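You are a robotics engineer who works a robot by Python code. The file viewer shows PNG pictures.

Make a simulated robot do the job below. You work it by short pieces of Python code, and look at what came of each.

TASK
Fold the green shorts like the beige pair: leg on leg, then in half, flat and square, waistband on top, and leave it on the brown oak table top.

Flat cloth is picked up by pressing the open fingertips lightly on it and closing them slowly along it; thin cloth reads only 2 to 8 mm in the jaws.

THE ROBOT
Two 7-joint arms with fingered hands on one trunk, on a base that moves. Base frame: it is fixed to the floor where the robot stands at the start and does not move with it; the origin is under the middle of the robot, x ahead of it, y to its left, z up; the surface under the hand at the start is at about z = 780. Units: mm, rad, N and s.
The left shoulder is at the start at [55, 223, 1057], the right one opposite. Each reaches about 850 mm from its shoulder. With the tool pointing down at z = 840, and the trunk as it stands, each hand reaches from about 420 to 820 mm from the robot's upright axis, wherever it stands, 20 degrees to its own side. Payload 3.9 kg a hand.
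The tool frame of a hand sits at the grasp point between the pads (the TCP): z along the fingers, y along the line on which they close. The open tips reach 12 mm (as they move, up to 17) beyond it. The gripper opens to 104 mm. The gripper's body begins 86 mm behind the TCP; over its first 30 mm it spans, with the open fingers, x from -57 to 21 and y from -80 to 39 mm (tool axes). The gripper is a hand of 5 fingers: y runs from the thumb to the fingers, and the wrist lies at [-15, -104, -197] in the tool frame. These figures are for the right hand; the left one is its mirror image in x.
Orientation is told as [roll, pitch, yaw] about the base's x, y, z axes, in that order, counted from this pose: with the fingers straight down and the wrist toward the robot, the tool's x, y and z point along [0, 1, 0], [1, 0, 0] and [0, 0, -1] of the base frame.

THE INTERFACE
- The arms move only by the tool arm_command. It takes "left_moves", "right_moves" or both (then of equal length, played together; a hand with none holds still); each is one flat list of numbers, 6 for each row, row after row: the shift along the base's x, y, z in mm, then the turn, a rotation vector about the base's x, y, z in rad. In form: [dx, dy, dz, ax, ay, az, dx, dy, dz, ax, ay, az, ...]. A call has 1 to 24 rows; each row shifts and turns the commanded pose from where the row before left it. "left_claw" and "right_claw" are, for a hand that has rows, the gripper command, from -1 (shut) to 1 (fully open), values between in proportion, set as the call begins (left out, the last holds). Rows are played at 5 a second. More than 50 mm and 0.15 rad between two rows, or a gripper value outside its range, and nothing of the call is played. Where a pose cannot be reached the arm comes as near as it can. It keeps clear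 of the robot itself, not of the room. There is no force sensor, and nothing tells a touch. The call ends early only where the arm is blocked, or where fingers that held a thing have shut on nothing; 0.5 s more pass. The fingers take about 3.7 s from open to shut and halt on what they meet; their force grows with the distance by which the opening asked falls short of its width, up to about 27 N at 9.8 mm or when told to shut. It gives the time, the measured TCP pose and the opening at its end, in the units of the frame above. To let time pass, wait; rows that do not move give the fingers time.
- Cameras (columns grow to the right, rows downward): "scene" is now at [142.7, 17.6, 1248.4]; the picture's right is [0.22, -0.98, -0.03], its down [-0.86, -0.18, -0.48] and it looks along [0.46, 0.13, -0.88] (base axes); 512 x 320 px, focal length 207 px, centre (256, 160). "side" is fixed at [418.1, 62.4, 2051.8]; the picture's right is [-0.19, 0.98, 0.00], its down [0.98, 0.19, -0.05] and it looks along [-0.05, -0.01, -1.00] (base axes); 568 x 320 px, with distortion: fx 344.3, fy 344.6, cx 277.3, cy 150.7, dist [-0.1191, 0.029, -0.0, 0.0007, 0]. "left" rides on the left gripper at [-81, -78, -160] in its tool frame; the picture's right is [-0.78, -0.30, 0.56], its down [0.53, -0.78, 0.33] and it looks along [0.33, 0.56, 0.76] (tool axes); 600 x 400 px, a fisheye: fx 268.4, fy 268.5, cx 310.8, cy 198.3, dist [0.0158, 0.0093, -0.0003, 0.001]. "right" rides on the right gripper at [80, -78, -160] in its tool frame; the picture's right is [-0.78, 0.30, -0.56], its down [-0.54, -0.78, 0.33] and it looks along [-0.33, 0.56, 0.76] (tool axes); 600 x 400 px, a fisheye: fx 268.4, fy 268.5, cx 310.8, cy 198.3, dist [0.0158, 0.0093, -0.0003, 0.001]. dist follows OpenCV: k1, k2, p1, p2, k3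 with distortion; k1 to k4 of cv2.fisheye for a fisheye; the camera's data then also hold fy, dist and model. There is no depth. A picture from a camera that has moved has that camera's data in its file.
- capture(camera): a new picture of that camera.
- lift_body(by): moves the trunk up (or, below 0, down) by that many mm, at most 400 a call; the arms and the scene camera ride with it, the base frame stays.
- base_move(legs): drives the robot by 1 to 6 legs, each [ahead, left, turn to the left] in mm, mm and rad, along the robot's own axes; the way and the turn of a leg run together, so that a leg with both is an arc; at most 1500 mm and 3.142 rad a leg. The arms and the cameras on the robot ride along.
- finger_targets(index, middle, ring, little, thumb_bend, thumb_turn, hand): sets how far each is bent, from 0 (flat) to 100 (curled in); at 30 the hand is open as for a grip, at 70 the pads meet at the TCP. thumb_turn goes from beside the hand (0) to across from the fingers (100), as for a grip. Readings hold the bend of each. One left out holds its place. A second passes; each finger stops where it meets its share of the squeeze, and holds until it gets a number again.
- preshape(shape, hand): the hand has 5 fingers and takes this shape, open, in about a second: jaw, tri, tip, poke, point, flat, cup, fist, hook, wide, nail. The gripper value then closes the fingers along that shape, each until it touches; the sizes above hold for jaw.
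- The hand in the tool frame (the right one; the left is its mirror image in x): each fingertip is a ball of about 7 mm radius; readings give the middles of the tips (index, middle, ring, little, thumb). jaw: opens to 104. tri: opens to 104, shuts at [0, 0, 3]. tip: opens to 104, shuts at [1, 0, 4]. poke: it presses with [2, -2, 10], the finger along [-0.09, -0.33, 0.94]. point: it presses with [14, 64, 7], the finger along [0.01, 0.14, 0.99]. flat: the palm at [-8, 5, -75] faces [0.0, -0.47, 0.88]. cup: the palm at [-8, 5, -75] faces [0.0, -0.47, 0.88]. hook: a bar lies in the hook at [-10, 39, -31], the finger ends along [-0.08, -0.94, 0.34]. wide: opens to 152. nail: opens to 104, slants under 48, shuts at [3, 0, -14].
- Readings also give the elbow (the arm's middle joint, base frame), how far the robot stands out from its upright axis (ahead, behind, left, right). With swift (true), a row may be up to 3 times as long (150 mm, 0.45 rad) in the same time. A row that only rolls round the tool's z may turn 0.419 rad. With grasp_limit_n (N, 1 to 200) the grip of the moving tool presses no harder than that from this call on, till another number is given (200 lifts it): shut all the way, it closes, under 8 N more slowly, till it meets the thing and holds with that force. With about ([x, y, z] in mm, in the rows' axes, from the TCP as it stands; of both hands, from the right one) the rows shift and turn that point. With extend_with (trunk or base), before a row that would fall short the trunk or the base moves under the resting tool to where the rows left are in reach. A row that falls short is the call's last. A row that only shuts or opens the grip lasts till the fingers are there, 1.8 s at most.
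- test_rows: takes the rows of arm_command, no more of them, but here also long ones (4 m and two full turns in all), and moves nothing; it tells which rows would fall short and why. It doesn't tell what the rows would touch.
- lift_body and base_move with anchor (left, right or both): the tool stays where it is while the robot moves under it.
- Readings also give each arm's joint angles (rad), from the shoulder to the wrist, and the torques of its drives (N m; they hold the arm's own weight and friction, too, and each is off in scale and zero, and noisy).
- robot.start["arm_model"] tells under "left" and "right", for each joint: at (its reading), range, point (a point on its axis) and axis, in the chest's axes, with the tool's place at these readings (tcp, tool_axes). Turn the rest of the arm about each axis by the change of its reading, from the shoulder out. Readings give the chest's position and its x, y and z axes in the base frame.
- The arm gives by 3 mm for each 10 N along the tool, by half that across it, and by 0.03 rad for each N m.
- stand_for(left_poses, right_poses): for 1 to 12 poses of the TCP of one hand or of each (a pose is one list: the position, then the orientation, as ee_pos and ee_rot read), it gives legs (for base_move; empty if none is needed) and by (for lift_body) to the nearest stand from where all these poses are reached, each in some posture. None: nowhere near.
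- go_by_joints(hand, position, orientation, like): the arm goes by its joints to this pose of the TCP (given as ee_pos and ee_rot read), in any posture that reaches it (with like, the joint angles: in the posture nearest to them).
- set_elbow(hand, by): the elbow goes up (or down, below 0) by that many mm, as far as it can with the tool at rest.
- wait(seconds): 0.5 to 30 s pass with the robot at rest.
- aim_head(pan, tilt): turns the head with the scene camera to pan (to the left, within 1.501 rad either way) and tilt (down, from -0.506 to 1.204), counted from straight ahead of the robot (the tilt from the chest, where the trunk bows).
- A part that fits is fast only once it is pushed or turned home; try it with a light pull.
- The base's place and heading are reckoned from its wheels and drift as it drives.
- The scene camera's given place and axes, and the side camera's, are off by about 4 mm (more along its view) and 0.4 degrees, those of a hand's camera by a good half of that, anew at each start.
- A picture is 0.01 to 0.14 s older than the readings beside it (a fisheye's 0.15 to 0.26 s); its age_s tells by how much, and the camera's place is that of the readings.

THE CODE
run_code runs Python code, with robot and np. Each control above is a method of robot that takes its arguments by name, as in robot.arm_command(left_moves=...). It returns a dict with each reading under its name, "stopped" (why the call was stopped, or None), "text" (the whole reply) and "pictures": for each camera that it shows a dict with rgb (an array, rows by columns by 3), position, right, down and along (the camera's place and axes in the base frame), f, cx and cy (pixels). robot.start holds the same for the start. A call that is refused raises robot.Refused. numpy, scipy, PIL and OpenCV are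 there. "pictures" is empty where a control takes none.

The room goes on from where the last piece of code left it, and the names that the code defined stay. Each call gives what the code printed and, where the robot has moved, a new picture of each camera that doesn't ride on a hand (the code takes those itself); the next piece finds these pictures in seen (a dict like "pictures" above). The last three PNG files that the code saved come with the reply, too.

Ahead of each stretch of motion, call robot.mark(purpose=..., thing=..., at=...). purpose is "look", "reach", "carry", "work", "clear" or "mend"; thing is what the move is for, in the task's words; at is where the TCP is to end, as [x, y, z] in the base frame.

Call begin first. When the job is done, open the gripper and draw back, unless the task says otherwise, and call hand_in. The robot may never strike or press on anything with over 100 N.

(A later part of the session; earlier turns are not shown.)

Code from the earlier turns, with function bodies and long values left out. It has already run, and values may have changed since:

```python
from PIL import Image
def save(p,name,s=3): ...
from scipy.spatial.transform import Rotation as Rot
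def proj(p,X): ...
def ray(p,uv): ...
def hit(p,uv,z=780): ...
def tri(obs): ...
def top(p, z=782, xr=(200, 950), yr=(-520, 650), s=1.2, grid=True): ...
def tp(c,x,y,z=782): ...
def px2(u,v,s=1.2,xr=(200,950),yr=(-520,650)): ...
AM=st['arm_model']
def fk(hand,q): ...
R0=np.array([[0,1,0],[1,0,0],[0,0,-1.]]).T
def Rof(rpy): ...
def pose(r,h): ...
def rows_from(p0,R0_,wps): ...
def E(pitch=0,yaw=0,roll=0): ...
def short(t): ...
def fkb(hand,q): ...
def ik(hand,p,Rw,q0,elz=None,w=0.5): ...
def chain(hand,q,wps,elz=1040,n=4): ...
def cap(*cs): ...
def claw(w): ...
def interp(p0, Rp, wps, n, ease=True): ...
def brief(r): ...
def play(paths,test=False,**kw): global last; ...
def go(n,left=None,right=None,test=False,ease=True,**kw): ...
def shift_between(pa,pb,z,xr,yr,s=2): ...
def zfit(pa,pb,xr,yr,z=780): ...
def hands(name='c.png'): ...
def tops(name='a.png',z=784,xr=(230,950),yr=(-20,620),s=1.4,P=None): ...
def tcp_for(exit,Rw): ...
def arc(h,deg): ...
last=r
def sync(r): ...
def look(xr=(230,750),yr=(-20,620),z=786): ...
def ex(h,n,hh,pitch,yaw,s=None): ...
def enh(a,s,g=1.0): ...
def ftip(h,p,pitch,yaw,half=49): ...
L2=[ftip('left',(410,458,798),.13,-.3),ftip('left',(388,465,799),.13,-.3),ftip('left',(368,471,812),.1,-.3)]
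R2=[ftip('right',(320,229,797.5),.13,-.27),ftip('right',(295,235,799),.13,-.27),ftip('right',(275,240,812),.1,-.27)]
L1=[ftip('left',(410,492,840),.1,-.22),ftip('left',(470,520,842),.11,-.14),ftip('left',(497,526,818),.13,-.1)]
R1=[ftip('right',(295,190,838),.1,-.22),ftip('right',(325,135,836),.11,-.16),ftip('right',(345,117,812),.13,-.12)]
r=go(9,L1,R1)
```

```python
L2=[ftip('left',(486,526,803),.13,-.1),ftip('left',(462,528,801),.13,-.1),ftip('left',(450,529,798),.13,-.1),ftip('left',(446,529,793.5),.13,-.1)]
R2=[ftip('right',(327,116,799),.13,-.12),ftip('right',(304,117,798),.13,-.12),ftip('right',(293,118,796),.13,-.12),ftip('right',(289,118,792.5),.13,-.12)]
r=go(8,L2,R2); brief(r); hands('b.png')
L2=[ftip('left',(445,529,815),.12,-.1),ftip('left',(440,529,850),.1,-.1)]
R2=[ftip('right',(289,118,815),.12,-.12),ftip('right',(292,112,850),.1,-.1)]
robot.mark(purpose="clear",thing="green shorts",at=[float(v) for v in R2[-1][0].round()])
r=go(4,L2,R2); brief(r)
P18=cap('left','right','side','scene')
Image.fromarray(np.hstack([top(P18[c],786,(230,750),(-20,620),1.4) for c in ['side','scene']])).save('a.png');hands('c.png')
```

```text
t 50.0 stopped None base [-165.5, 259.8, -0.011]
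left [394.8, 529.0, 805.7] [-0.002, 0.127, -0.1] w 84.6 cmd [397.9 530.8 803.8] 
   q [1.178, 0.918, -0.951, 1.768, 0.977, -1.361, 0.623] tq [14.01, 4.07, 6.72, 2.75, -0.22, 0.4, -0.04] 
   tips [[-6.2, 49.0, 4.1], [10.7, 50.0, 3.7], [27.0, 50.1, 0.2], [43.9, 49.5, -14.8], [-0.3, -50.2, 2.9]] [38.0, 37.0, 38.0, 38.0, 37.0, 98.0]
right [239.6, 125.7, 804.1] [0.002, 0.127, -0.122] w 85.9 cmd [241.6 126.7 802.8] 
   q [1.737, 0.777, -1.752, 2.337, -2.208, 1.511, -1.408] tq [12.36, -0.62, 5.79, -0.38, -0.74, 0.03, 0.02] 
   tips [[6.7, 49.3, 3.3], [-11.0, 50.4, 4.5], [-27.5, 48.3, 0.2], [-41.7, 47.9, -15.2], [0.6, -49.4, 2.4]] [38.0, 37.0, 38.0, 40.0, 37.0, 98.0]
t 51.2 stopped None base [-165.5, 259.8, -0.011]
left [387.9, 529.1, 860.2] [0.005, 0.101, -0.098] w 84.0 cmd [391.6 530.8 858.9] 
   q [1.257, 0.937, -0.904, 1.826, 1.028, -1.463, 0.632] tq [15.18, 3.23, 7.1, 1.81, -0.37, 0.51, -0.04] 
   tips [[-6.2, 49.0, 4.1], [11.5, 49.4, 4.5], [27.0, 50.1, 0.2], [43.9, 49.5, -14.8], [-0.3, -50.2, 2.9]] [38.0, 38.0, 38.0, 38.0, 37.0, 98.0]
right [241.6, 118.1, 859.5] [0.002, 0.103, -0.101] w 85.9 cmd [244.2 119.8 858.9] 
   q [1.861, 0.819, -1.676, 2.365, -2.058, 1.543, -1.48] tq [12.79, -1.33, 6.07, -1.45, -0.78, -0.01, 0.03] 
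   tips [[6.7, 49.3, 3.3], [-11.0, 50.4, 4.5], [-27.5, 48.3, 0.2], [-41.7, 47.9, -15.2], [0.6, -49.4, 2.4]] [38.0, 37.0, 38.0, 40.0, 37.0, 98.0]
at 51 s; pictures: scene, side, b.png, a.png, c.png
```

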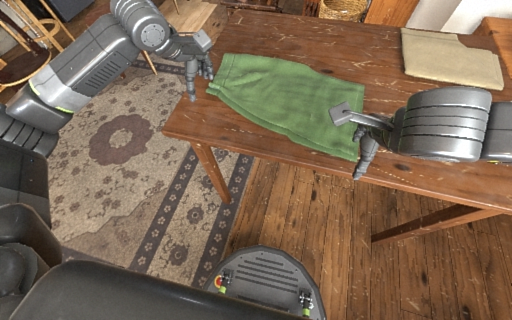

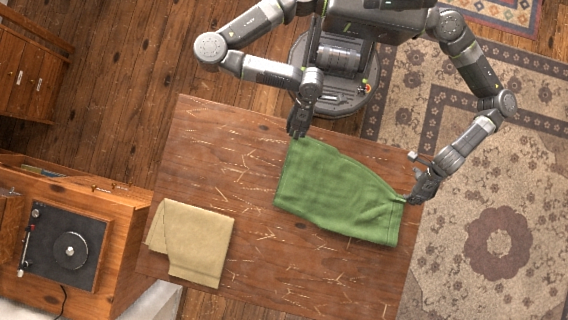

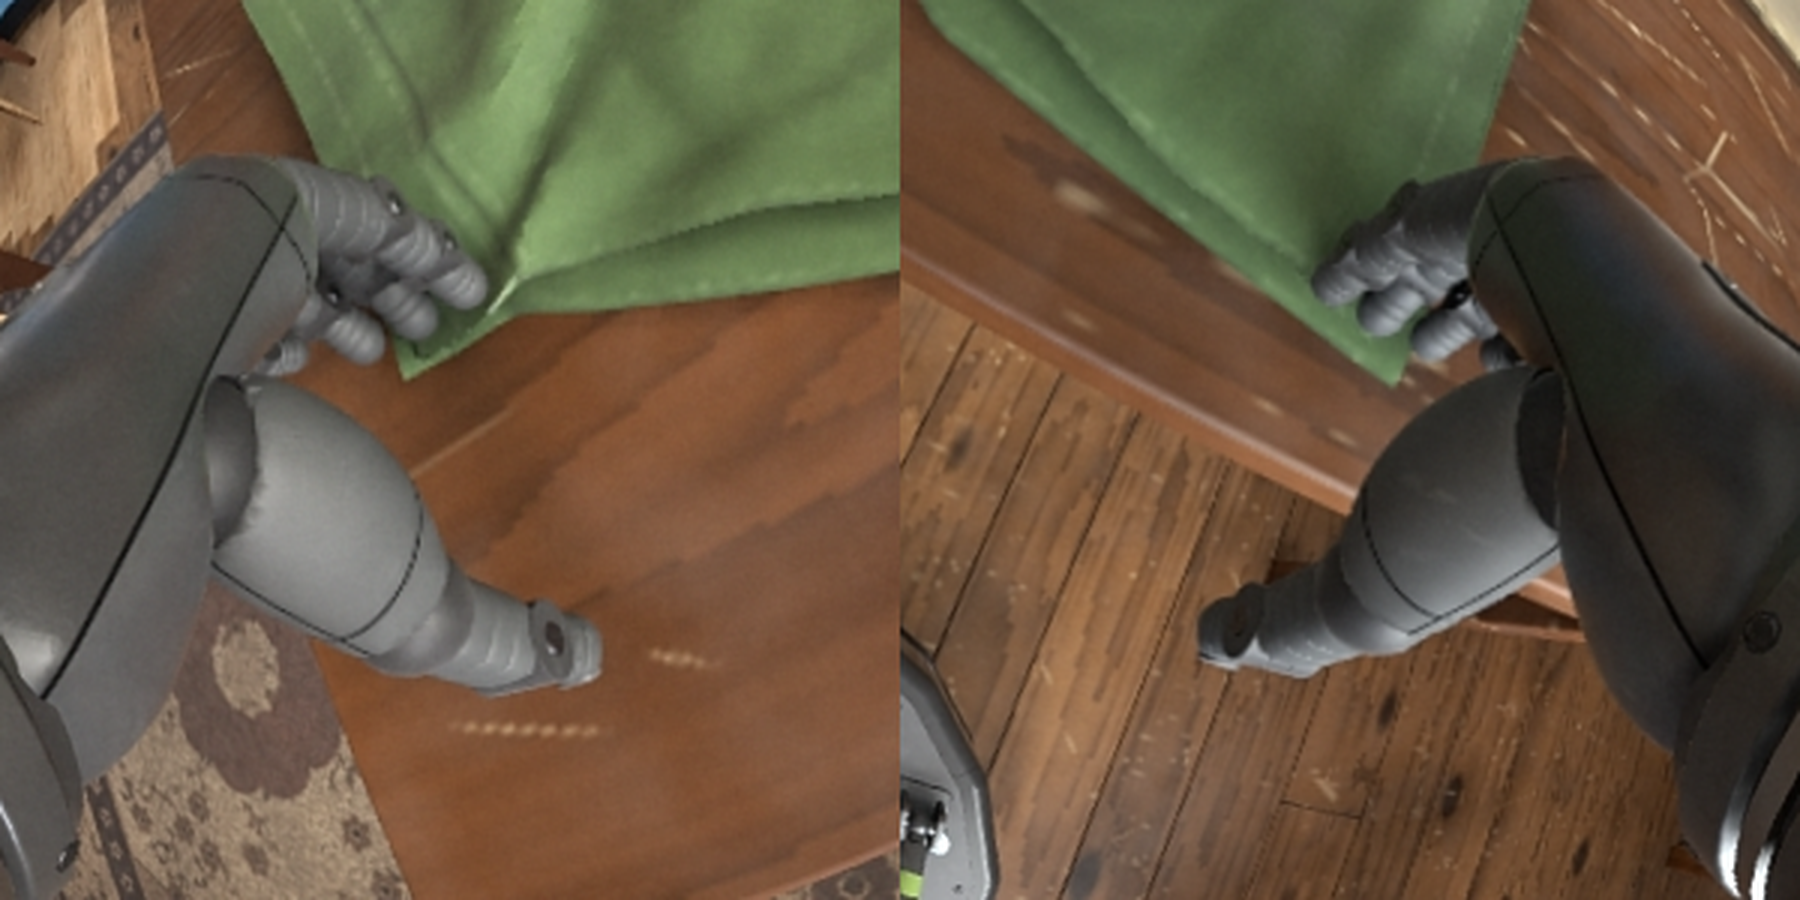

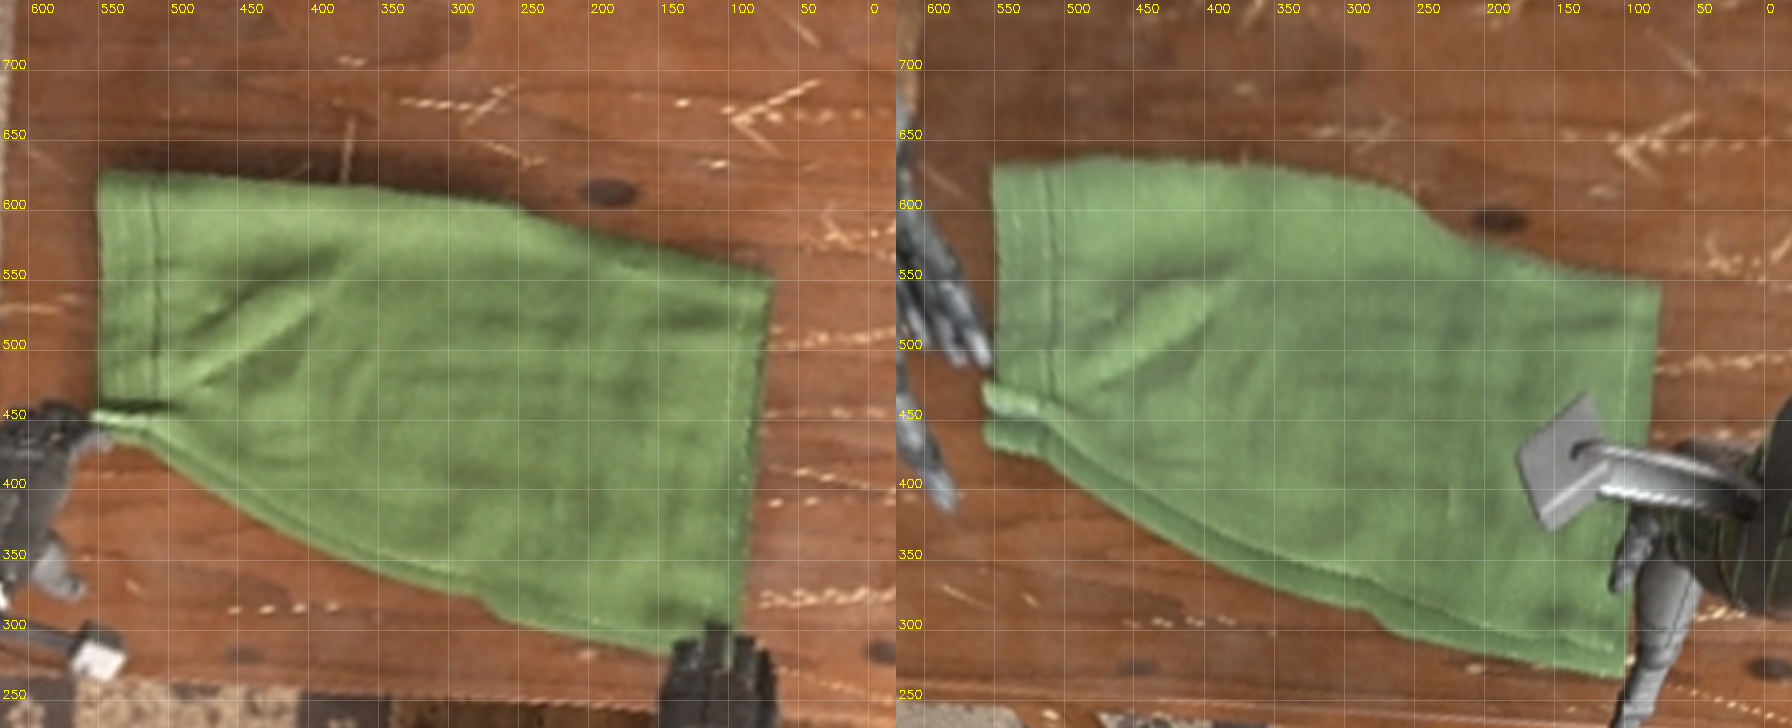

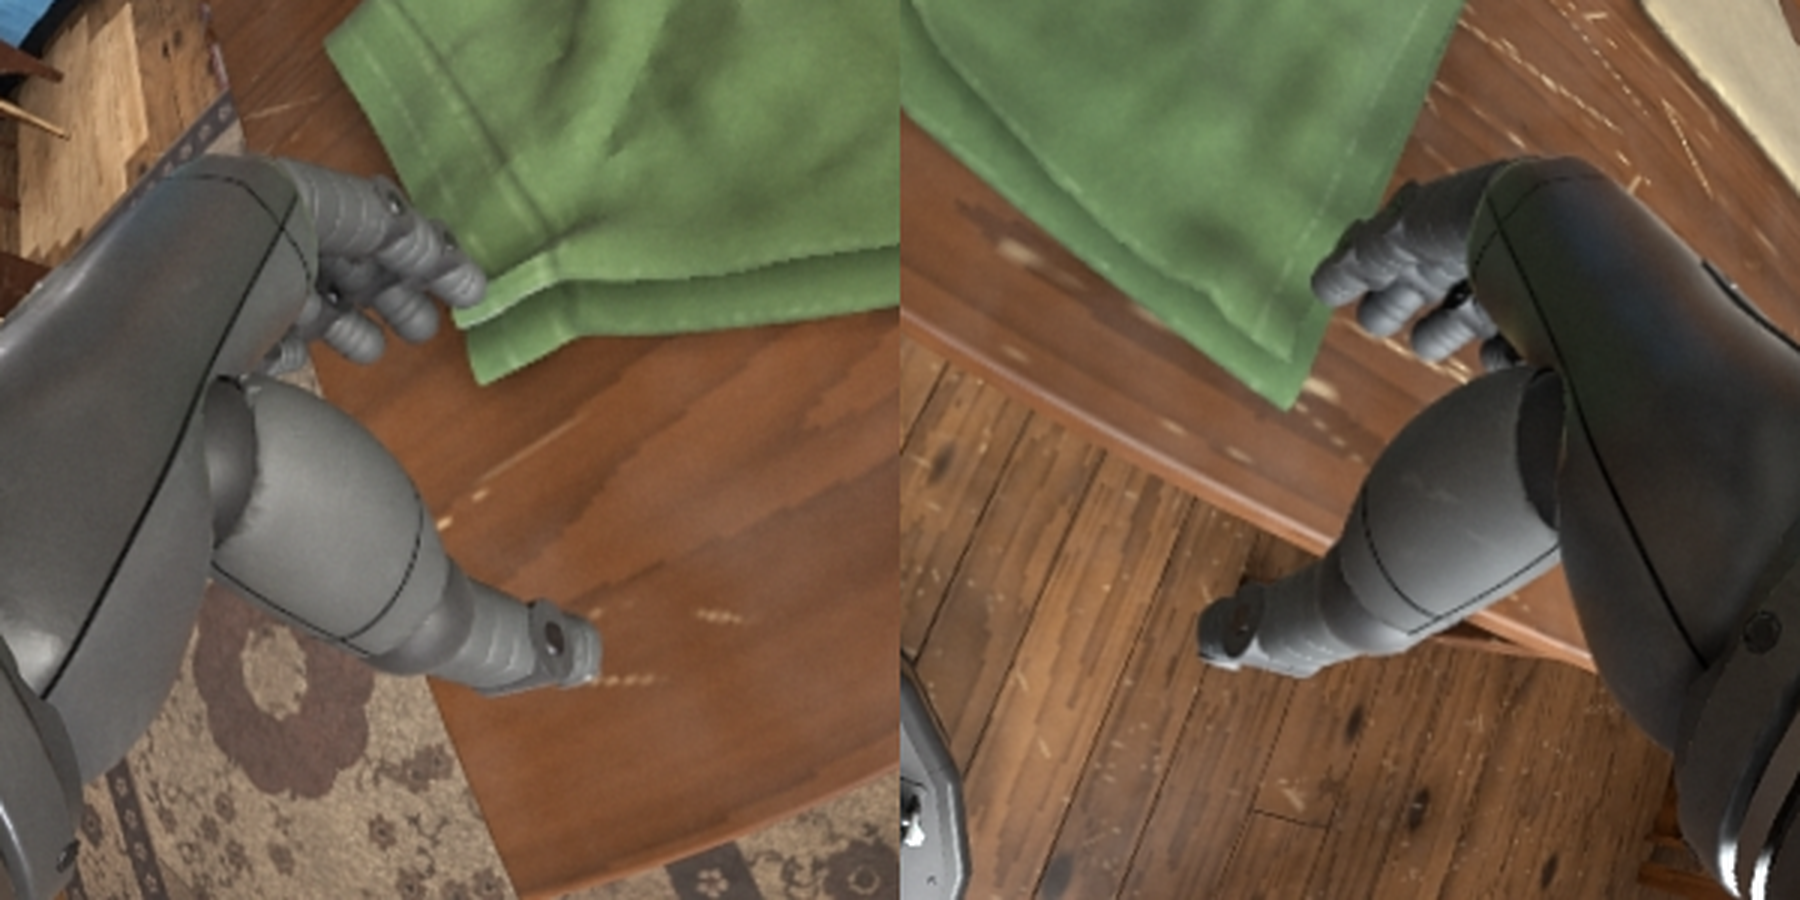

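```python
def rel(B,p,Rw):
    Rb=Rot.from_euler('z',B[2]); return Rb.inv().apply(np.array(p,float)-np.array([B[0],B[1],0])),Rb.inv()*Rw
Y=-np.pi/2-0.07
def margin(h,q):
    lo,hi=np.array(AM[h]['range']).T; m=np.minimum(q-lo,hi-q); return m.min().round(2),int(m.argmin())+1
qL=np.array(last['left_joint angles']); qRr=np.array(last['right_joint angles'])
for B in [(50,370,0),(50,370,-.3),(40,390,-.5),(0,430,-.4),(0,450,-.6),(70,340,-.3)]:
    wl=[((530,690,800),E(-.95,Y)),((530,640,790),E(-.95,Y)),((525,570,900),E(-.55,Y)),((515,410,1000),E(0,Y)),((503,270,900),E(.35,Y)),((497,180,820),E(.6,Y)),((494,130,840),E(.6,Y))]
    print(B)
    for o in chain('left',qL,[rel(B,*w) for w in wl],n=4): print('  L',o[0],round(o[1],1),o[2].round(),margin('left',o[0]))
    wr=[((530,465,800),E(0,-.07)),((535,577,800),E(0,-.07))]
    for o in chain('right',qRr,[rel(B,*w) for w in wr],n=3): print('  R',o[0],round(o[1],1),o[2].round(),margin('right',o[0]))
```

```text
(50, 370, 0)
  L [ 1.08  0.89 -1.12  0.77  2.86 -1.82 -1.91] 0.2 [234. 470. 932.] (np.float64(0.0), 5)
  L [ 1.03  0.9  -1.11  0.95  2.86 -1.64 -1.9 ] 0.2 [226. 470. 924.] (np.float64(0.0), 5)
  L [ 1.63  1.08 -1.56  1.54  2.73 -1.18 -1.51] 0.2 [ 224.  505. 1040.] (np.float64(0.14), 5)
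  L [ 1.64  0.49 -0.98  1.62  1.82 -1.55 -0.46] 0.0 [ 351.  364. 1040.] (np.float64(0.46), 6)
  L [ 1.66  0.   -1.27  1.36  1.52 -1.57 -0.3 ] 0.0 [ 381.  207. 1040.] (np.float64(0.4), 2)
  L [ 1.69 -0.4  -1.57  0.87  1.55 -1.5  -0.37] 10.5 [ 347.   79. 1046.] (np.float64(0.0), 2)
  L [ 1.74 -0.4  -1.57  0.93  1.59 -1.44 -0.31] 47.5 [ 347.   79. 1062.] (np.float64(0.0), 2)
  R [ 1.69  0.04 -1.71  1.69 -2.27  1.56 -1.36] 0.0 [ 381. -213. 1040.] (np.float64(0.44), 2)
  R [ 1.68 -0.32 -1.72  1.25 -2.22  1.5  -1.43] 0.0 [ 358. -100. 1040.] (np.float64(0.09), 2)
(50, 370, -0.3)
  L [ 2.49  1.9  -2.57  1.45  2.86 -1.53 -1.87] 72.6 [ -5. 539. 978.] (np.float64(0.0), 3)
  L [ 2.44  1.89 -2.57  1.6   2.86 -1.37 -1.88] 80.5 [ -6. 540. 984.] (np.float64(0.0), 5)
  L [ 2.62  1.61 -2.57  1.76  2.73 -1.16 -1.52] 53.2 [  66.  553. 1045.] (np.float64(0.0), 3)
  L [ 1.59  0.94 -0.91  1.9   1.9  -1.5  -0.33] 0.0 [ 259.  481. 1040.] (np.float64(0.51), 6)
  L [ 1.65  0.42 -1.27  1.69  1.56 -1.55 -0.08] 0.0 [ 360.  342. 1040.] (np.float64(0.46), 6)
  L [ 1.67  0.   -1.54  1.22  1.51 -1.54 -0.12] 0.0 [ 381.  207. 1040.] (np.float64(0.41), 2)
  L [ 1.67 -0.18 -1.44  0.97  1.45 -1.61 -0.2 ] 0.0 [ 372.  147. 1040.] (np.float64(0.22), 2)
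  R [ 1.68 -0.3  -1.72  1.42 -2.25  1.42 -1.54] 0.0 [ 360. -105. 1040.] (np.float64(0.1), 2)
  R [ 1.48 -0.4  -1.57  1.32 -2.46  1.43 -1.63] 60.9 [339. -74. 986.] (np.float64(0.0), 2)
(40, 390, -0.5)
  L [ 2.83  2.16 -2.57  1.14  2.64 -1.83 -1.76] 0.8 [-10. 504. 897.] (np.float64(0.0), 3)
  L [ 2.9   2.27 -2.57  1.29  2.52 -1.72 -1.68] 0.8 [-10. 484. 865.] (np.float64(0.0), 3)
  L [ 1.88  1.89 -1.81  1.85  2.7  -1.17 -1.5 ] 0.2 [ -28.  543. 1040.] (np.float64(0.17), 5)
  L [ 1.5   1.19 -0.8   2.01  1.92 -1.49 -0.27] 0.0 [ 189.  524. 1040.] (np.float64(0.51), 4)
  L [ 1.64  0.65 -1.26  1.8   1.56 -1.55  0.  ] 0.0 [ 326.  408. 1040.] (np.float64(0.46), 6)
  L [ 1.67  0.23 -1.54  1.36  1.51 -1.54 -0.02] 0.0 [ 376.  282. 1040.] (np.float64(0.47), 6)
  L [ 1.67  0.06 -1.45  1.12  1.47 -1.6  -0.08] 0.0 [ 381.  226. 1040.] (np.float64(0.4), 6)
  R [ 1.51 -0.4  -1.58  1.34 -2.42  1.41 -1.79] 13.4 [340. -74. 992.] (np.float64(0.0), 2)
  R [ 1.41 -0.4  -1.57  1.41 -2.53  1.32 -1.74] 100.0 [333. -74. 965.] (np.float64(0.0), 2)
(0, 430, -0.4)
  L [ 2.52  1.93 -2.57  1.48  2.86 -1.41 -1.84] 73.3 [ -8. 536. 971.] (np.float64(0.0), 3)
  L [ 2.47  1.91 -2.57  1.63  2.86 -1.25 -1.85] 85.4 [ -8. 538. 978.] (np.float64(0.0), 3)
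  L [ 1.86  1.54 -1.84  1.72  2.77 -1.05 -1.52] 60.0 [  83.  552. 1056.] (np.float64(0.09), 5)
  L [ 1.6   0.87 -0.93  1.74  1.81 -1.51 -0.34] 0.0 [ 276.  466. 1040.] (np.float64(0.5), 6)
  L [ 1.65  0.36 -1.25  1.43  1.51 -1.56 -0.19] 0.0 [ 366.  324. 1040.] (np.float64(0.45), 6)
  L [ 1.67 -0.1  -1.51  0.81  1.49 -1.54 -0.33] 0.0 [ 377.  172. 1040.] (np.float64(0.3), 2)
  L [ 1.73 -0.4  -1.5   0.3   1.52 -1.54 -0.54] 2.9 [ 347.   79. 1058.] (np.float64(0.0), 2)
  R [ 1.68 -0.29 -1.72  1.28 -2.22  1.26 -1.75] 0.0 [ 362. -109. 1040.] (np.float64(0.11), 2)
  R [ 1.51 -0.4  -1.57  1.22 -2.42  1.31 -1.78] 54.3 [340. -74. 993.] (np.float64(0.0), 2)
(0, 450, -0.6)
  L [ 2.73  2.14 -2.57  1.2   2.72 -1.68 -1.8 ] 0.9 [-22. 507. 907.] (np.float64(0.0), 3)
  L [ 2.87  2.27 -2.57  1.33  2.54 -1.6  -1.68] 0.9 [-15. 483. 865.] (np.float64(0.0), 3)
  L [ 1.89  1.86 -1.83  1.84  2.69 -1.06 -1.45] 0.2 [ -20.  545. 1040.] (np.float64(0.18), 5)
  L [ 1.53  1.14 -0.85  1.89  1.84 -1.49 -0.25] 0.0 [ 205.  516. 1040.] (np.float64(0.52), 6)
  L [ 1.64  0.61 -1.25  1.6   1.53 -1.55 -0.07] 0.0 [ 332.  398. 1040.] (np.float64(0.46), 6)
  L [ 1.67  0.18 -1.52  1.05  1.51 -1.54 -0.17] 0.0 [ 379.  263. 1040.] (np.float64(0.47), 6)
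  L [ 1.66 -0.04 -1.37  0.72  1.39 -1.61 -0.29] 0.0 [ 380.  191. 1040.] (np.float64(0.36), 2)
  R [ 1.53 -0.4  -1.58  1.22 -2.36  1.26 -1.96] 14.0 [342. -74. 999.] (np.float64(0.0), 2)
  R [ 1.44 -0.4  -1.57  1.34 -2.48  1.22 -1.86] 94.3 [335. -74. 974.] (np.float64(0.0), 2)
(70, 340, -0.3)
  L [ 2.5   1.92 -2.57  1.36  2.86 -1.64 -1.9 ] 61.1 [ -9. 537. 974.] (np.float64(0.0), 3)
  L [ 2.44  1.92 -2.57  1.52  2.86 -1.48 -1.91] 66.7 [-13. 537. 978.] (np.float64(0.0), 3)
  L [ 2.12  1.7  -2.05  1.77  2.71 -1.24 -1.53] 38.2 [  36.  553. 1040.] (np.float64(0.15), 5)
  L [ 1.56  1.05 -0.87  1.99  1.96 -1.5  -0.33] 0.0 [ 229.  502. 1040.] (np.float64(0.51), 6)
  L [ 1.65  0.52 -1.27  1.84  1.58 -1.55 -0.03] 0.0 [ 348.  370. 1040.] (np.float64(0.46), 6)
  L [ 1.68  0.11 -1.55  1.43  1.52 -1.53 -0.02] 0.0 [ 381.  240. 1040.] (np.float64(0.47), 6)
  L [ 1.67 -0.06 -1.47  1.22  1.48 -1.6  -0.07] 0.0 [ 379.  186. 1040.] (np.float64(0.34), 2)
  R [ 1.68 -0.38 -1.72  1.4  -2.24  1.45 -1.5 ] 0.0 [ 350.  -80. 1040.] (np.float64(0.02), 2)
  R [ 1.45 -0.4  -1.57  1.38 -2.5   1.44 -1.6 ] 81.8 [336. -74. 977.] (np.float64(0.0), 2)
at 51 s; pictures: none, as the robot has not moved
```

```python
import itertools,time
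AX=np.array([0.998,-0.07,0])   # along the waist edge; turning about it flips the waist toward the hem
def flip(Rg,th): return Rot.from_rotvec(-AX/np.linalg.norm(AX)*th*-1)*Rg
# check the sense: a hand pointing to -y must come to point down
print((flip(E(-np.pi/2,-np.pi/2),np.pi/2).as_matrix()@R0)[:,2].round(2))
res=[];t0=time.time()
for psi,pg in [(-1.64,-.8),(-1.3,-.95),(-1.1,-1.0),(-0.9,-1.05),(-1.1,-.8)]:
  for B in [(50,370,0),(70,330,0),(90,300,-.1),(40,370,-.15),(70,300,.1)]:
    Rg=E(pg,psi); T=1.5
    wl=[((500,640,860),flip(Rg,.5)),((530,690,800),Rg),((530,640,790),Rg),((525,570,900),flip(Rg,.3*T)),((515,410,1000),flip(Rg,.62*T)),((503,270,900),flip(Rg,.85*T)),((497,180,820),flip(Rg,T)),((494,135,840),flip(Rg,T))]
    o=chain('left',qL,[rel(B,*w) for w in wl],n=2)
    print(psi,pg,B,'err',[round(x[1]) for x in o],'marg',[ (float(margin('left',x[0])[0]),margin('left',x[0])[1]) for x in (o[1],o[2],o[3],o[6],o[7])],'el',[int(x[2][2]) for x in (o[1],o[2],o[6])],'q4',o[1][0][3].round(2),o[7][0][3].round(2))
print(time.time()-t0)
```

```text
[ 0.07 -0.   -1.  ]
-1.64 -0.8 (50, 370, 0) err [0, 0, 0, 0, 0, 0, 27, 60] marg [(0.0, 5), (0.0, 5), (0.41, 5), (0.0, 2), (0.0, 2)] el [962, 956, 1044] q4 0.91 0.95
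-1.64 -0.8 (70, 330, 0) err [0, 0, 0, 0, 0, 0, 0, 25] marg [(0.0, 5), (0.0, 5), (0.39, 5), (0.05, 2), (0.0, 2)] el [965, 960, 1039] q4 0.85 0.97
-1.64 -0.8 (90, 300, -0.1) err [0, 0, 0, 0, 0, 0, 0, 0] marg [(0.0, 5), (0.0, 5), (0.37, 5), (0.3, 2), (0.15, 2)] el [971, 968, 1039] q4 0.91 1.16
-1.64 -0.8 (40, 370, -0.15) err [0, 0, 0, 0, 0, 0, 0, 20] marg [(0.0, 5), (0.0, 5), (0.41, 5), (0.08, 2), (0.0, 2)] el [965, 959, 1039] q4 1.01 0.74
-1.64 -0.8 (70, 300, 0.1) err [0, 0, 0, 0, 0, 0, 0, 30] marg [(0.0, 5), (0.0, 5), (0.38, 5), (0.02, 2), (0.0, 2)] el [961, 957, 1039] q4 0.46 1.04
-1.3 -0.95 (50, 370, 0) err [0, 0, 0, 0, 0, 0, 0, 19] marg [(0.0, 5), (0.0, 5), (0.32, 5), (0.07, 2), (0.0, 2)] el [917, 909, 1039] q4 1.2 1.13
-1.3 -0.95 (70, 330, 0) err [0, 0, 0, 0, 0, 0, 0, 0] marg [(0.0, 5), (0.0, 5), (0.28, 5), (0.21, 2), (0.06, 2)] el [921, 914, 1039] q4 1.13 1.27
-1.3 -0.95 (90, 300, -0.1) err [0, 74, 79, 18, 0, 0, 0, 0] marg [(0.0, 3), (0.0, 3), (0.25, 5), (0.41, 2), (0.27, 2)] el [969, 974, 1039] q4 1.53 1.56
-1.3 -0.95 (40, 370, -0.15) err [0, 88, 99, 42, 0, 0, 0, 0] marg [(0.0, 3), (0.0, 3), (0.26, 5), (0.26, 2), (0.11, 2)] el [976, 985, 1039] q4 1.68 1.13
-1.3 -0.95 (70, 300, 0.1) err [0, 0, 0, 0, 0, 0, 0, 0] marg [(0.0, 5), (0.0, 5), (0.24, 5), (0.19, 2), (0.04, 2)] el [924, 915, 1039] q4 0.9 1.31
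-1.1 -1.0 (50, 370, 0) err [0, 0, 0, 0, 0, 0, 0, 7] marg [(0.0, 5), (0.0, 5), (0.32, 5), (0.12, 2), (0.0, 2)] el [897, 888, 1039] q4 1.38 1.25
-1.1 -1.0 (70, 330, 0) err [0, 105, 114, 58, 0, 0, 0, 0] marg [(0.0, 3), (0.0, 3), (0.16, 5), (0.23, 2), (0.1, 2)] el [970, 981, 1039] q4 1.78 1.46
-1.1 -1.0 (90, 300, -0.1) err [0, 30, 33, 12, 0, 0, 0, 0] marg [(0.0, 1), (0.0, 1), (0.2, 5), (0.41, 2), (0.28, 2)] el [840, 814, 1039] q4 1.46 1.71
-1.1 -1.0 (40, 370, -0.15) err [0, 73, 88, 34, 0, 0, 0, 0] marg [(0.0, 3), (0.0, 3), (0.06, 3), (0.29, 2), (0.15, 2)] el [946, 957, 1039] q4 1.73 1.33
-1.1 -1.0 (70, 300, 0.1) err [0, 0, 0, 0, 0, 0, 0, 0] marg [(0.0, 5), (0.0, 5), (0.18, 5), (0.22, 2), (0.08, 2)] el [904, 894, 1039] q4 1.13 1.5
-0.9 -1.05 (50, 370, 0) err [0, 0, 0, 0, 0, 0, 0, 0] marg [(0.17, 3), (0.08, 3), (0.35, 4), (0.13, 2), (0.0, 2)] el [1038, 1039, 1039] q4 1.55 1.37
-0.9 -1.05 (70, 330, 0) err [0, 0, 0, 0, 1, 0, 3, 2] marg [(0.15, 3), (0.08, 3), (0.36, 4), (0.0, 7), (0.0, 5)] el [1039, 1039, 891] q4 1.48 1.59
-0.9 -1.05 (90, 300, -0.1) err [0, 3, 7, 3, 0, 0, 0, 0] marg [(0.0, 1), (0.0, 1), (0.03, 5), (0.39, 2), (0.27, 2)] el [824, 798, 1039] q4 1.48 1.83
-0.9 -1.05 (40, 370, -0.15) err [0, 0, 0, 0, 0, 0, 0, 0] marg [(0.21, 3), (0.1, 3), (0.29, 4), (0.3, 2), (0.17, 2)] el [1039, 1039, 1039] q4 1.58 1.48
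-0.9 -1.05 (70, 300, 0.1) err [0, 0, 0, 0, 0, 0, 0, 0] marg [(0.0, 5), (0.0, 5), (0.01, 5), (0.23, 2), (0.1, 2)] el [882, 872, 1039] q4 1.32 1.64
-1.1 -0.8 (50, 370, 0) err [0, 0, 0, 0, 0, 0, 6, 43] marg [(0.0, 5), (0.0, 5), (0.45, 4), (0.0, 2), (0.0, 2)] el [949, 942, 1018] q4 1.49 1.25
-1.1 -0.8 (70, 330, 0) err [0, 75, 83, 0, 0, 0, 0, 11] marg [(0.0, 3), (0.0, 5), (0.44, 4), (0.1, 2), (0.0, 2)] el [1013, 1021, 1039] q4 1.76 1.31
-1.1 -0.8 (90, 300, -0.1) err [0, 31, 37, 0, 0, 0, 0, 0] marg [(0.0, 3), (0.0, 5), (0.38, 4), (0.28, 2), (0.15, 2)] el [980, 985, 1039] q4 1.57 1.53
-1.1 -0.8 (40, 370, -0.15) err [0, 46, 59, 0, 0, 0, 0, 0] marg [(0.0, 3), (0.0, 3), (0.38, 3), (0.15, 2), (0.0, 2)] el [989, 999, 1039] q4 1.73 1.09
-1.1 -0.8 (70, 300, 0.1) err [0, 0, 0, 0, 0, 0, 0, 14] marg [(0.0, 5), (0.0, 5), (0.57, 4), (0.08, 2), (0.0, 2)] el [950, 945, 1039] q4 1.25 1.38
6.691270351409912
at 51 s; pictures: none, as the robot has not moved
```

```python
B0=np.array(last['robot x, y, heading'])
def as_now(B,w):
    p,R=rel(B,*w); Rb=Rot.from_euler('z',B0[2]); return Rb.apply(p)+np.array([B0[0],B0[1],0]),Rb*R
for B in [(75,300,-.1),(60,310,-.15),(60,320,-.25)]:
  for pg in [-.7,-.85]:
    Rg=E(pg,Y)
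    wl=[((540,475,840),E(0,-.07)),((528,472,792),E(0,-.07)),((536,584,792),E(0,-.07)),((540,620,850),E(-.1,-.5)),((540,690,830),E(-.5,-1.3)),((540,680,785),Rg),((537,640,785),Rg),((532,590,900),E(-.4,Y)),((515,410,1000),E(0.1,Y)),((503,270,900),E(.45,Y)),((497,180,820),E(.7,Y)),((494,135,835),E(.7,Y)),((494,130,920),E(.5,Y))]
    print(B,pg,play({'left':[as_now(B,w) for w in wl]},test=True))
    o=chain('left',qL,[rel(B,*w) for w in wl],n=2); print('    q4',[float(x[0][3].round(2)) for x in o],'el',[int(x[2][2]) for x in o],'q5',[float(x[0][4].round(2)) for x in o])
```

```text
(75, 300, -0.1) -0.7 every row is in reach
    q4 [2.33, 2.34, 2.27, 2.15, 1.38, 0.88, 1.08, 1.57, 1.84, 1.71, 1.29, 1.09, 1.23] el [1039, 1039, 1040, 1043, 1046, 982, 985, 1041, 1040, 1039, 1039, 1040, 1040] q5 [0.88, 0.72, 0.82, 1.42, 2.84, 2.86, 2.86, 2.56, 1.9, 1.57, 1.51, 1.47, 1.37]
(75, 300, -0.1) -0.85 every row is in reach
    q4 [2.33, 2.34, 2.27, 2.15, 1.38, 0.71, 0.95, 1.57, 1.84, 1.71, 1.29, 1.09, 1.23] el [1039, 1039, 1040, 1043, 1046, 950, 950, 1040, 1040, 1039, 1039, 1040, 1040] q5 [0.88, 0.72, 0.82, 1.42, 2.84, 2.86, 2.86, 2.55, 1.9, 1.57, 1.51, 1.47, 1.37]
(60, 310, -0.15) -0.7 every row is in reach
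    q4 [2.31, 2.32, 2.26, 2.14, 1.39, 0.88, 1.08, 1.56, 1.82, 1.68, 1.25, 1.04, 1.18] el [1039, 1039, 1041, 1040, 1050, 982, 985, 1041, 1040, 1039, 1039, 1040, 1040] q5 [0.88, 0.72, 0.82, 1.4, 2.86, 2.86, 2.86, 2.56, 1.88, 1.56, 1.51, 1.46, 1.35]
(60, 310, -0.15) -0.85 every row is in reach
    q4 [2.31, 2.32, 2.26, 2.14, 1.39, 0.71, 0.95, 1.56, 1.82, 1.68, 1.25, 1.04, 1.18] el [1039, 1039, 1041, 1040, 1050, 950, 950, 1040, 1040, 1039, 1039, 1040, 1040] q5 [0.88, 0.72, 0.82, 1.4, 2.86, 2.86, 2.86, 2.55, 1.88, 1.56, 1.51, 1.46, 1.35]
(60, 320, -0.25) -0.7 every row is in reach
    q4 [2.38, 2.4, 2.33, 2.21, 1.46, 1.36, 1.48, 1.65, 1.9, 1.75, 1.33, 1.13, 1.27] el [1039, 1039, 1045, 1039, 1039, 1034, 1034, 1055, 1040, 1039, 1039, 1040, 1040] q5 [0.87, 0.69, 0.79, 1.39, 2.78, 2.86, 2.86, 2.61, 1.9, 1.57, 1.51, 1.48, 1.38]
(60, 320, -0.25) -0.85 every row is in reach
    q4 [2.38, 2.4, 2.33, 2.21, 1.46, 1.39, 1.5, 1.65, 1.9, 1.75, 1.33, 1.13, 1.27] el [1039, 1039, 1045, 1039, 1039, 1010, 1010, 1053, 1040, 1039, 1039, 1040, 1040] q5 [0.87, 0.69, 0.79, 1.39, 2.78, 2.86, 2.86, 2.6, 1.9, 1.57, 1.51, 1.48, 1.38]
at 51 s; pictures: scene, side
```

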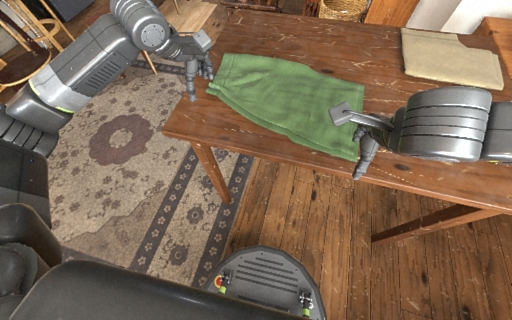

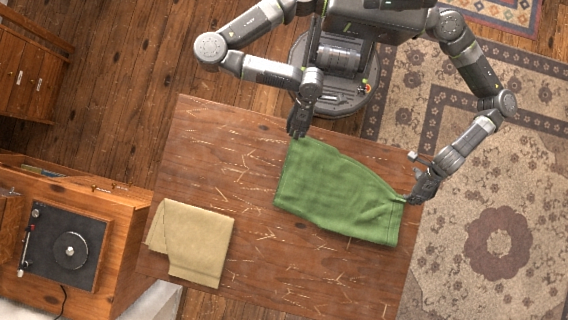

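```python
robot.mark(purpose="reach",thing="green shorts",at=[528,472,820])
r=robot.base_move(legs=[[226,68,-0.139]]); last=r; sync(r); brief(r)
P19=cap('left','right','side','scene')
for n,pa,xr,yr in [('L',P19['left'],(650,800),(230,420)),('R',P19['right'],(590,720),(20,220)),('S',P19['scene'],(630,760),(150,420))]:
    print(n,shift_between(pa,P19['side'],780,xr,yr))
Image.fromarray(np.hstack([top(P19[c],786,(230,750),(20,700),1.35) for c in ['side','scene']])).save('a.png')
Image.fromarray(np.hstack([P19['left']['rgb'],P19['right']['rgb']])).resize((1920,640),Image.LANCZOS).save('c.png')
```

```text
t 53.5 stopped None base [69.8, 308.5, -0.152]
left [656.7, 493.0, 858.7] [0.005, 0.103, -0.244] w 84.0 cmd [657.7 494.3 857.4] 
   q [1.255, 0.934, -0.906, 1.824, 1.028, -1.463, 0.63] tq [15.13, 4.14, 7.26, 2.31, -0.34, 0.47, 0.03] 
   tips [[-6.2, 49.0, 4.1], [11.5, 49.4, 4.5], [27.0, 50.1, 0.2], [43.9, 49.5, -14.8], [-0.3, -50.2, 2.9]] [38.0, 38.0, 38.0, 38.0, 37.0, 98.0]
right [452.8, 108.1, 859.1] [0.0, 0.105, -0.246] w 85.9 cmd [453.8 109.4 857.8] 
   q [1.861, 0.817, -1.676, 2.363, -2.056, 1.543, -1.482] tq [12.85, -1.41, 5.99, -0.89, -0.74, 0.13, 0.11] 
   tips [[6.7, 49.3, 3.3], [-11.0, 50.4, 4.5], [-27.5, 48.3, 0.2], [-41.7, 47.9, -15.2], [0.6, -49.4, 2.4]] [38.0, 37.0, 38.0, 40.0, 37.0, 98.0]
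L (0.8035467863082886, array([-1. , -5.5]))
R (0.802729070186615, array([-6. , -6.5]))
S (0.6835523247718811, array([-8. , -0.5]))
at 53 s; pictures: scene, side, a.png, c.png
```

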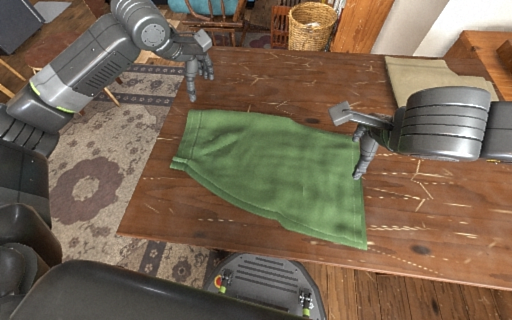

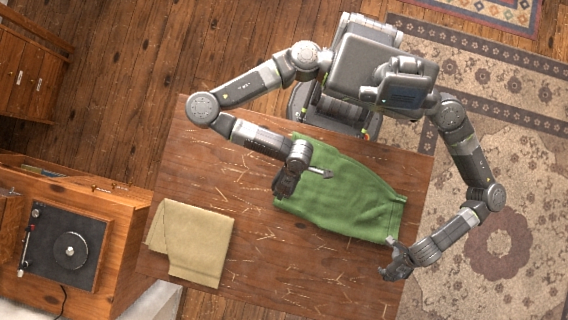

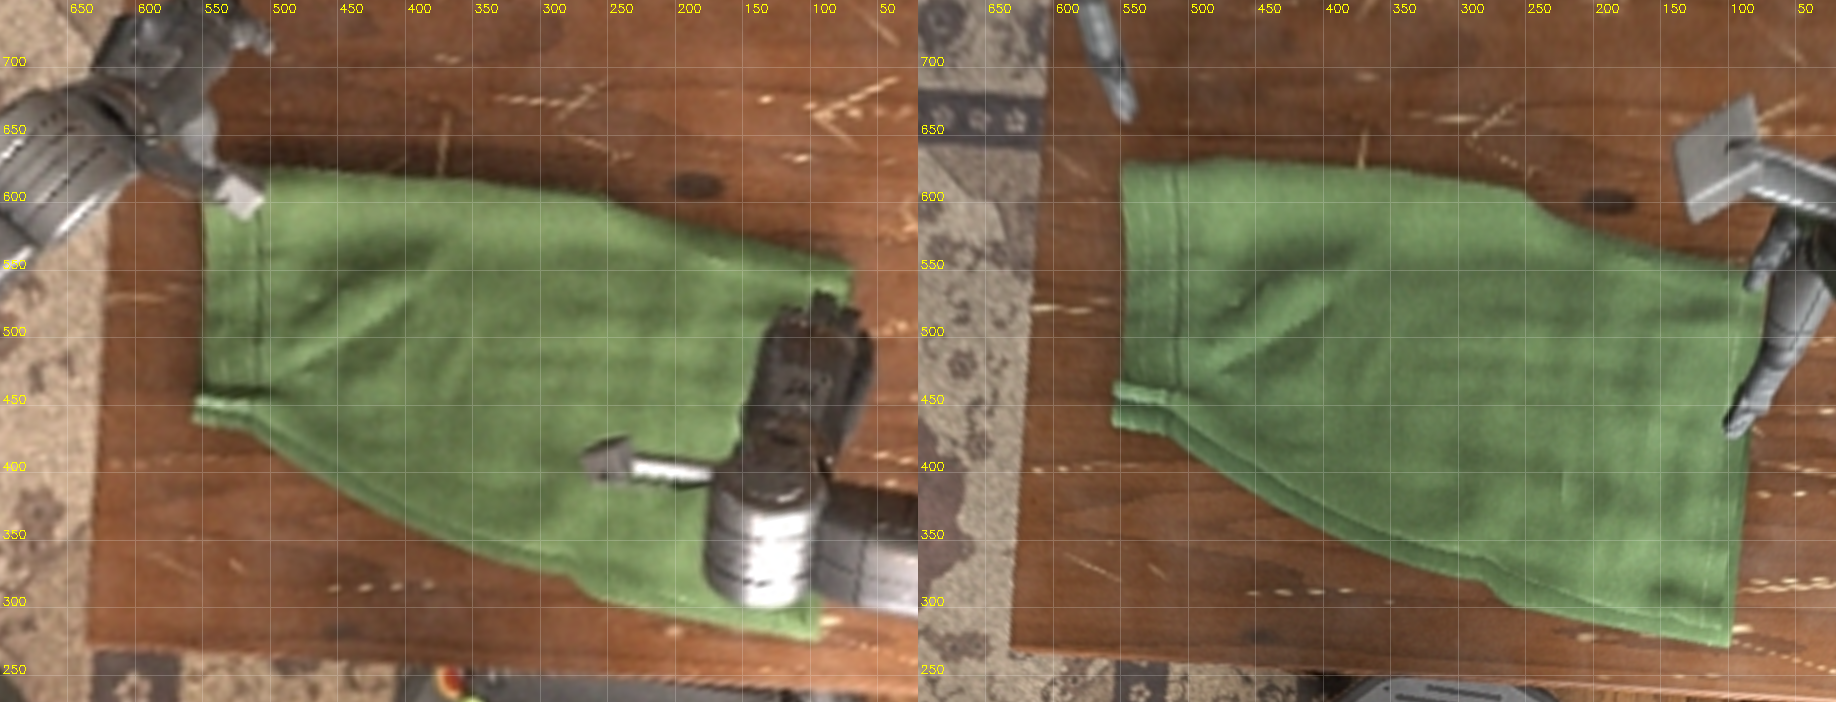

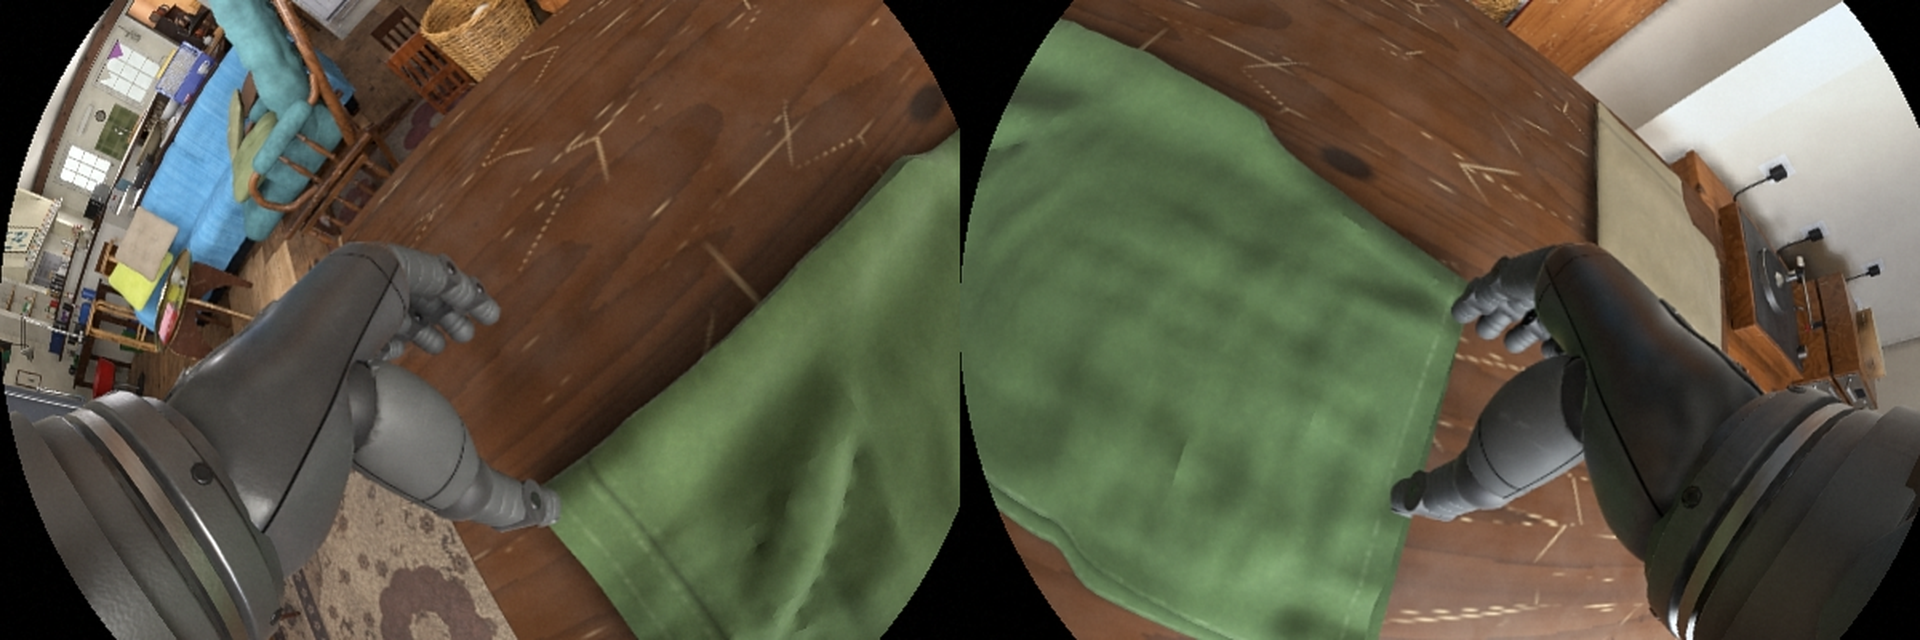

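```python
L=[((570,476,845),E(0.04,-.13)),((526,468,822),E(0,-.07)),((523,468,793),E(0,-.07))]
Rr=[((450,20,900),E(0.05,-.2)),((460,-150,930),E(0,-.15))]
print(go(10,L,Rr,test=True))
r=go(10,L,Rr,left_claw=1,right_claw=1); brief(r)
def lookL(xr=(230,750),yr=(20,700),z=786):
    P=cap('left','side','scene')
    Image.fromarray(np.hstack([top(P[c],z,xr,yr,1.35) for c in ['side','scene']])).save('a.png')
    save(P['left'],'c.png',2.4); return P
P20=lookL()
```

```text
every row is in reach
t 56.7 stopped None base [69.9, 308.6, -0.152]
left [521.1, 466.4, 795.2] [0.005, -0.002, -0.072] w 96.8 cmd [523. 468. 793.] 
   q [0.976, 1.07, -1.002, 2.391, 0.641, -1.532, 1.234] tq [8.63, 5.51, 5.07, 2.46, -0.62, 0.07, -0.04] 
   tips [[-6.1, 57.3, 3.5], [10.9, 59.2, 4.1], [27.7, 59.7, -0.9], [43.3, 57.0, -19.1], [-0.5, -59.8, 1.0]] [31.0, 30.0, 30.0, 31.0, 34.0, 97.0]
right [457.6, -150.9, 931.4] [-0.002, -0.005, -0.152] w 97.9 cmd [ 460. -150.  930.] 
   q [1.911, 1.534, -1.515, 2.082, -1.798, 1.223, -2.555] tq [7.27, -3.55, 6.71, -1.31, -0.62, -0.58, 0.11] 
   tips [[5.2, 57.0, 2.2], [-10.7, 59.2, 4.8], [-27.4, 59.2, 0.6], [-43.9, 57.6, -20.0], [0.4, -59.9, 1.1]] [31.0, 30.0, 30.0, 30.0, 34.0, 97.0]
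at 57 s; pictures: scene, side, a.png, c.png
```

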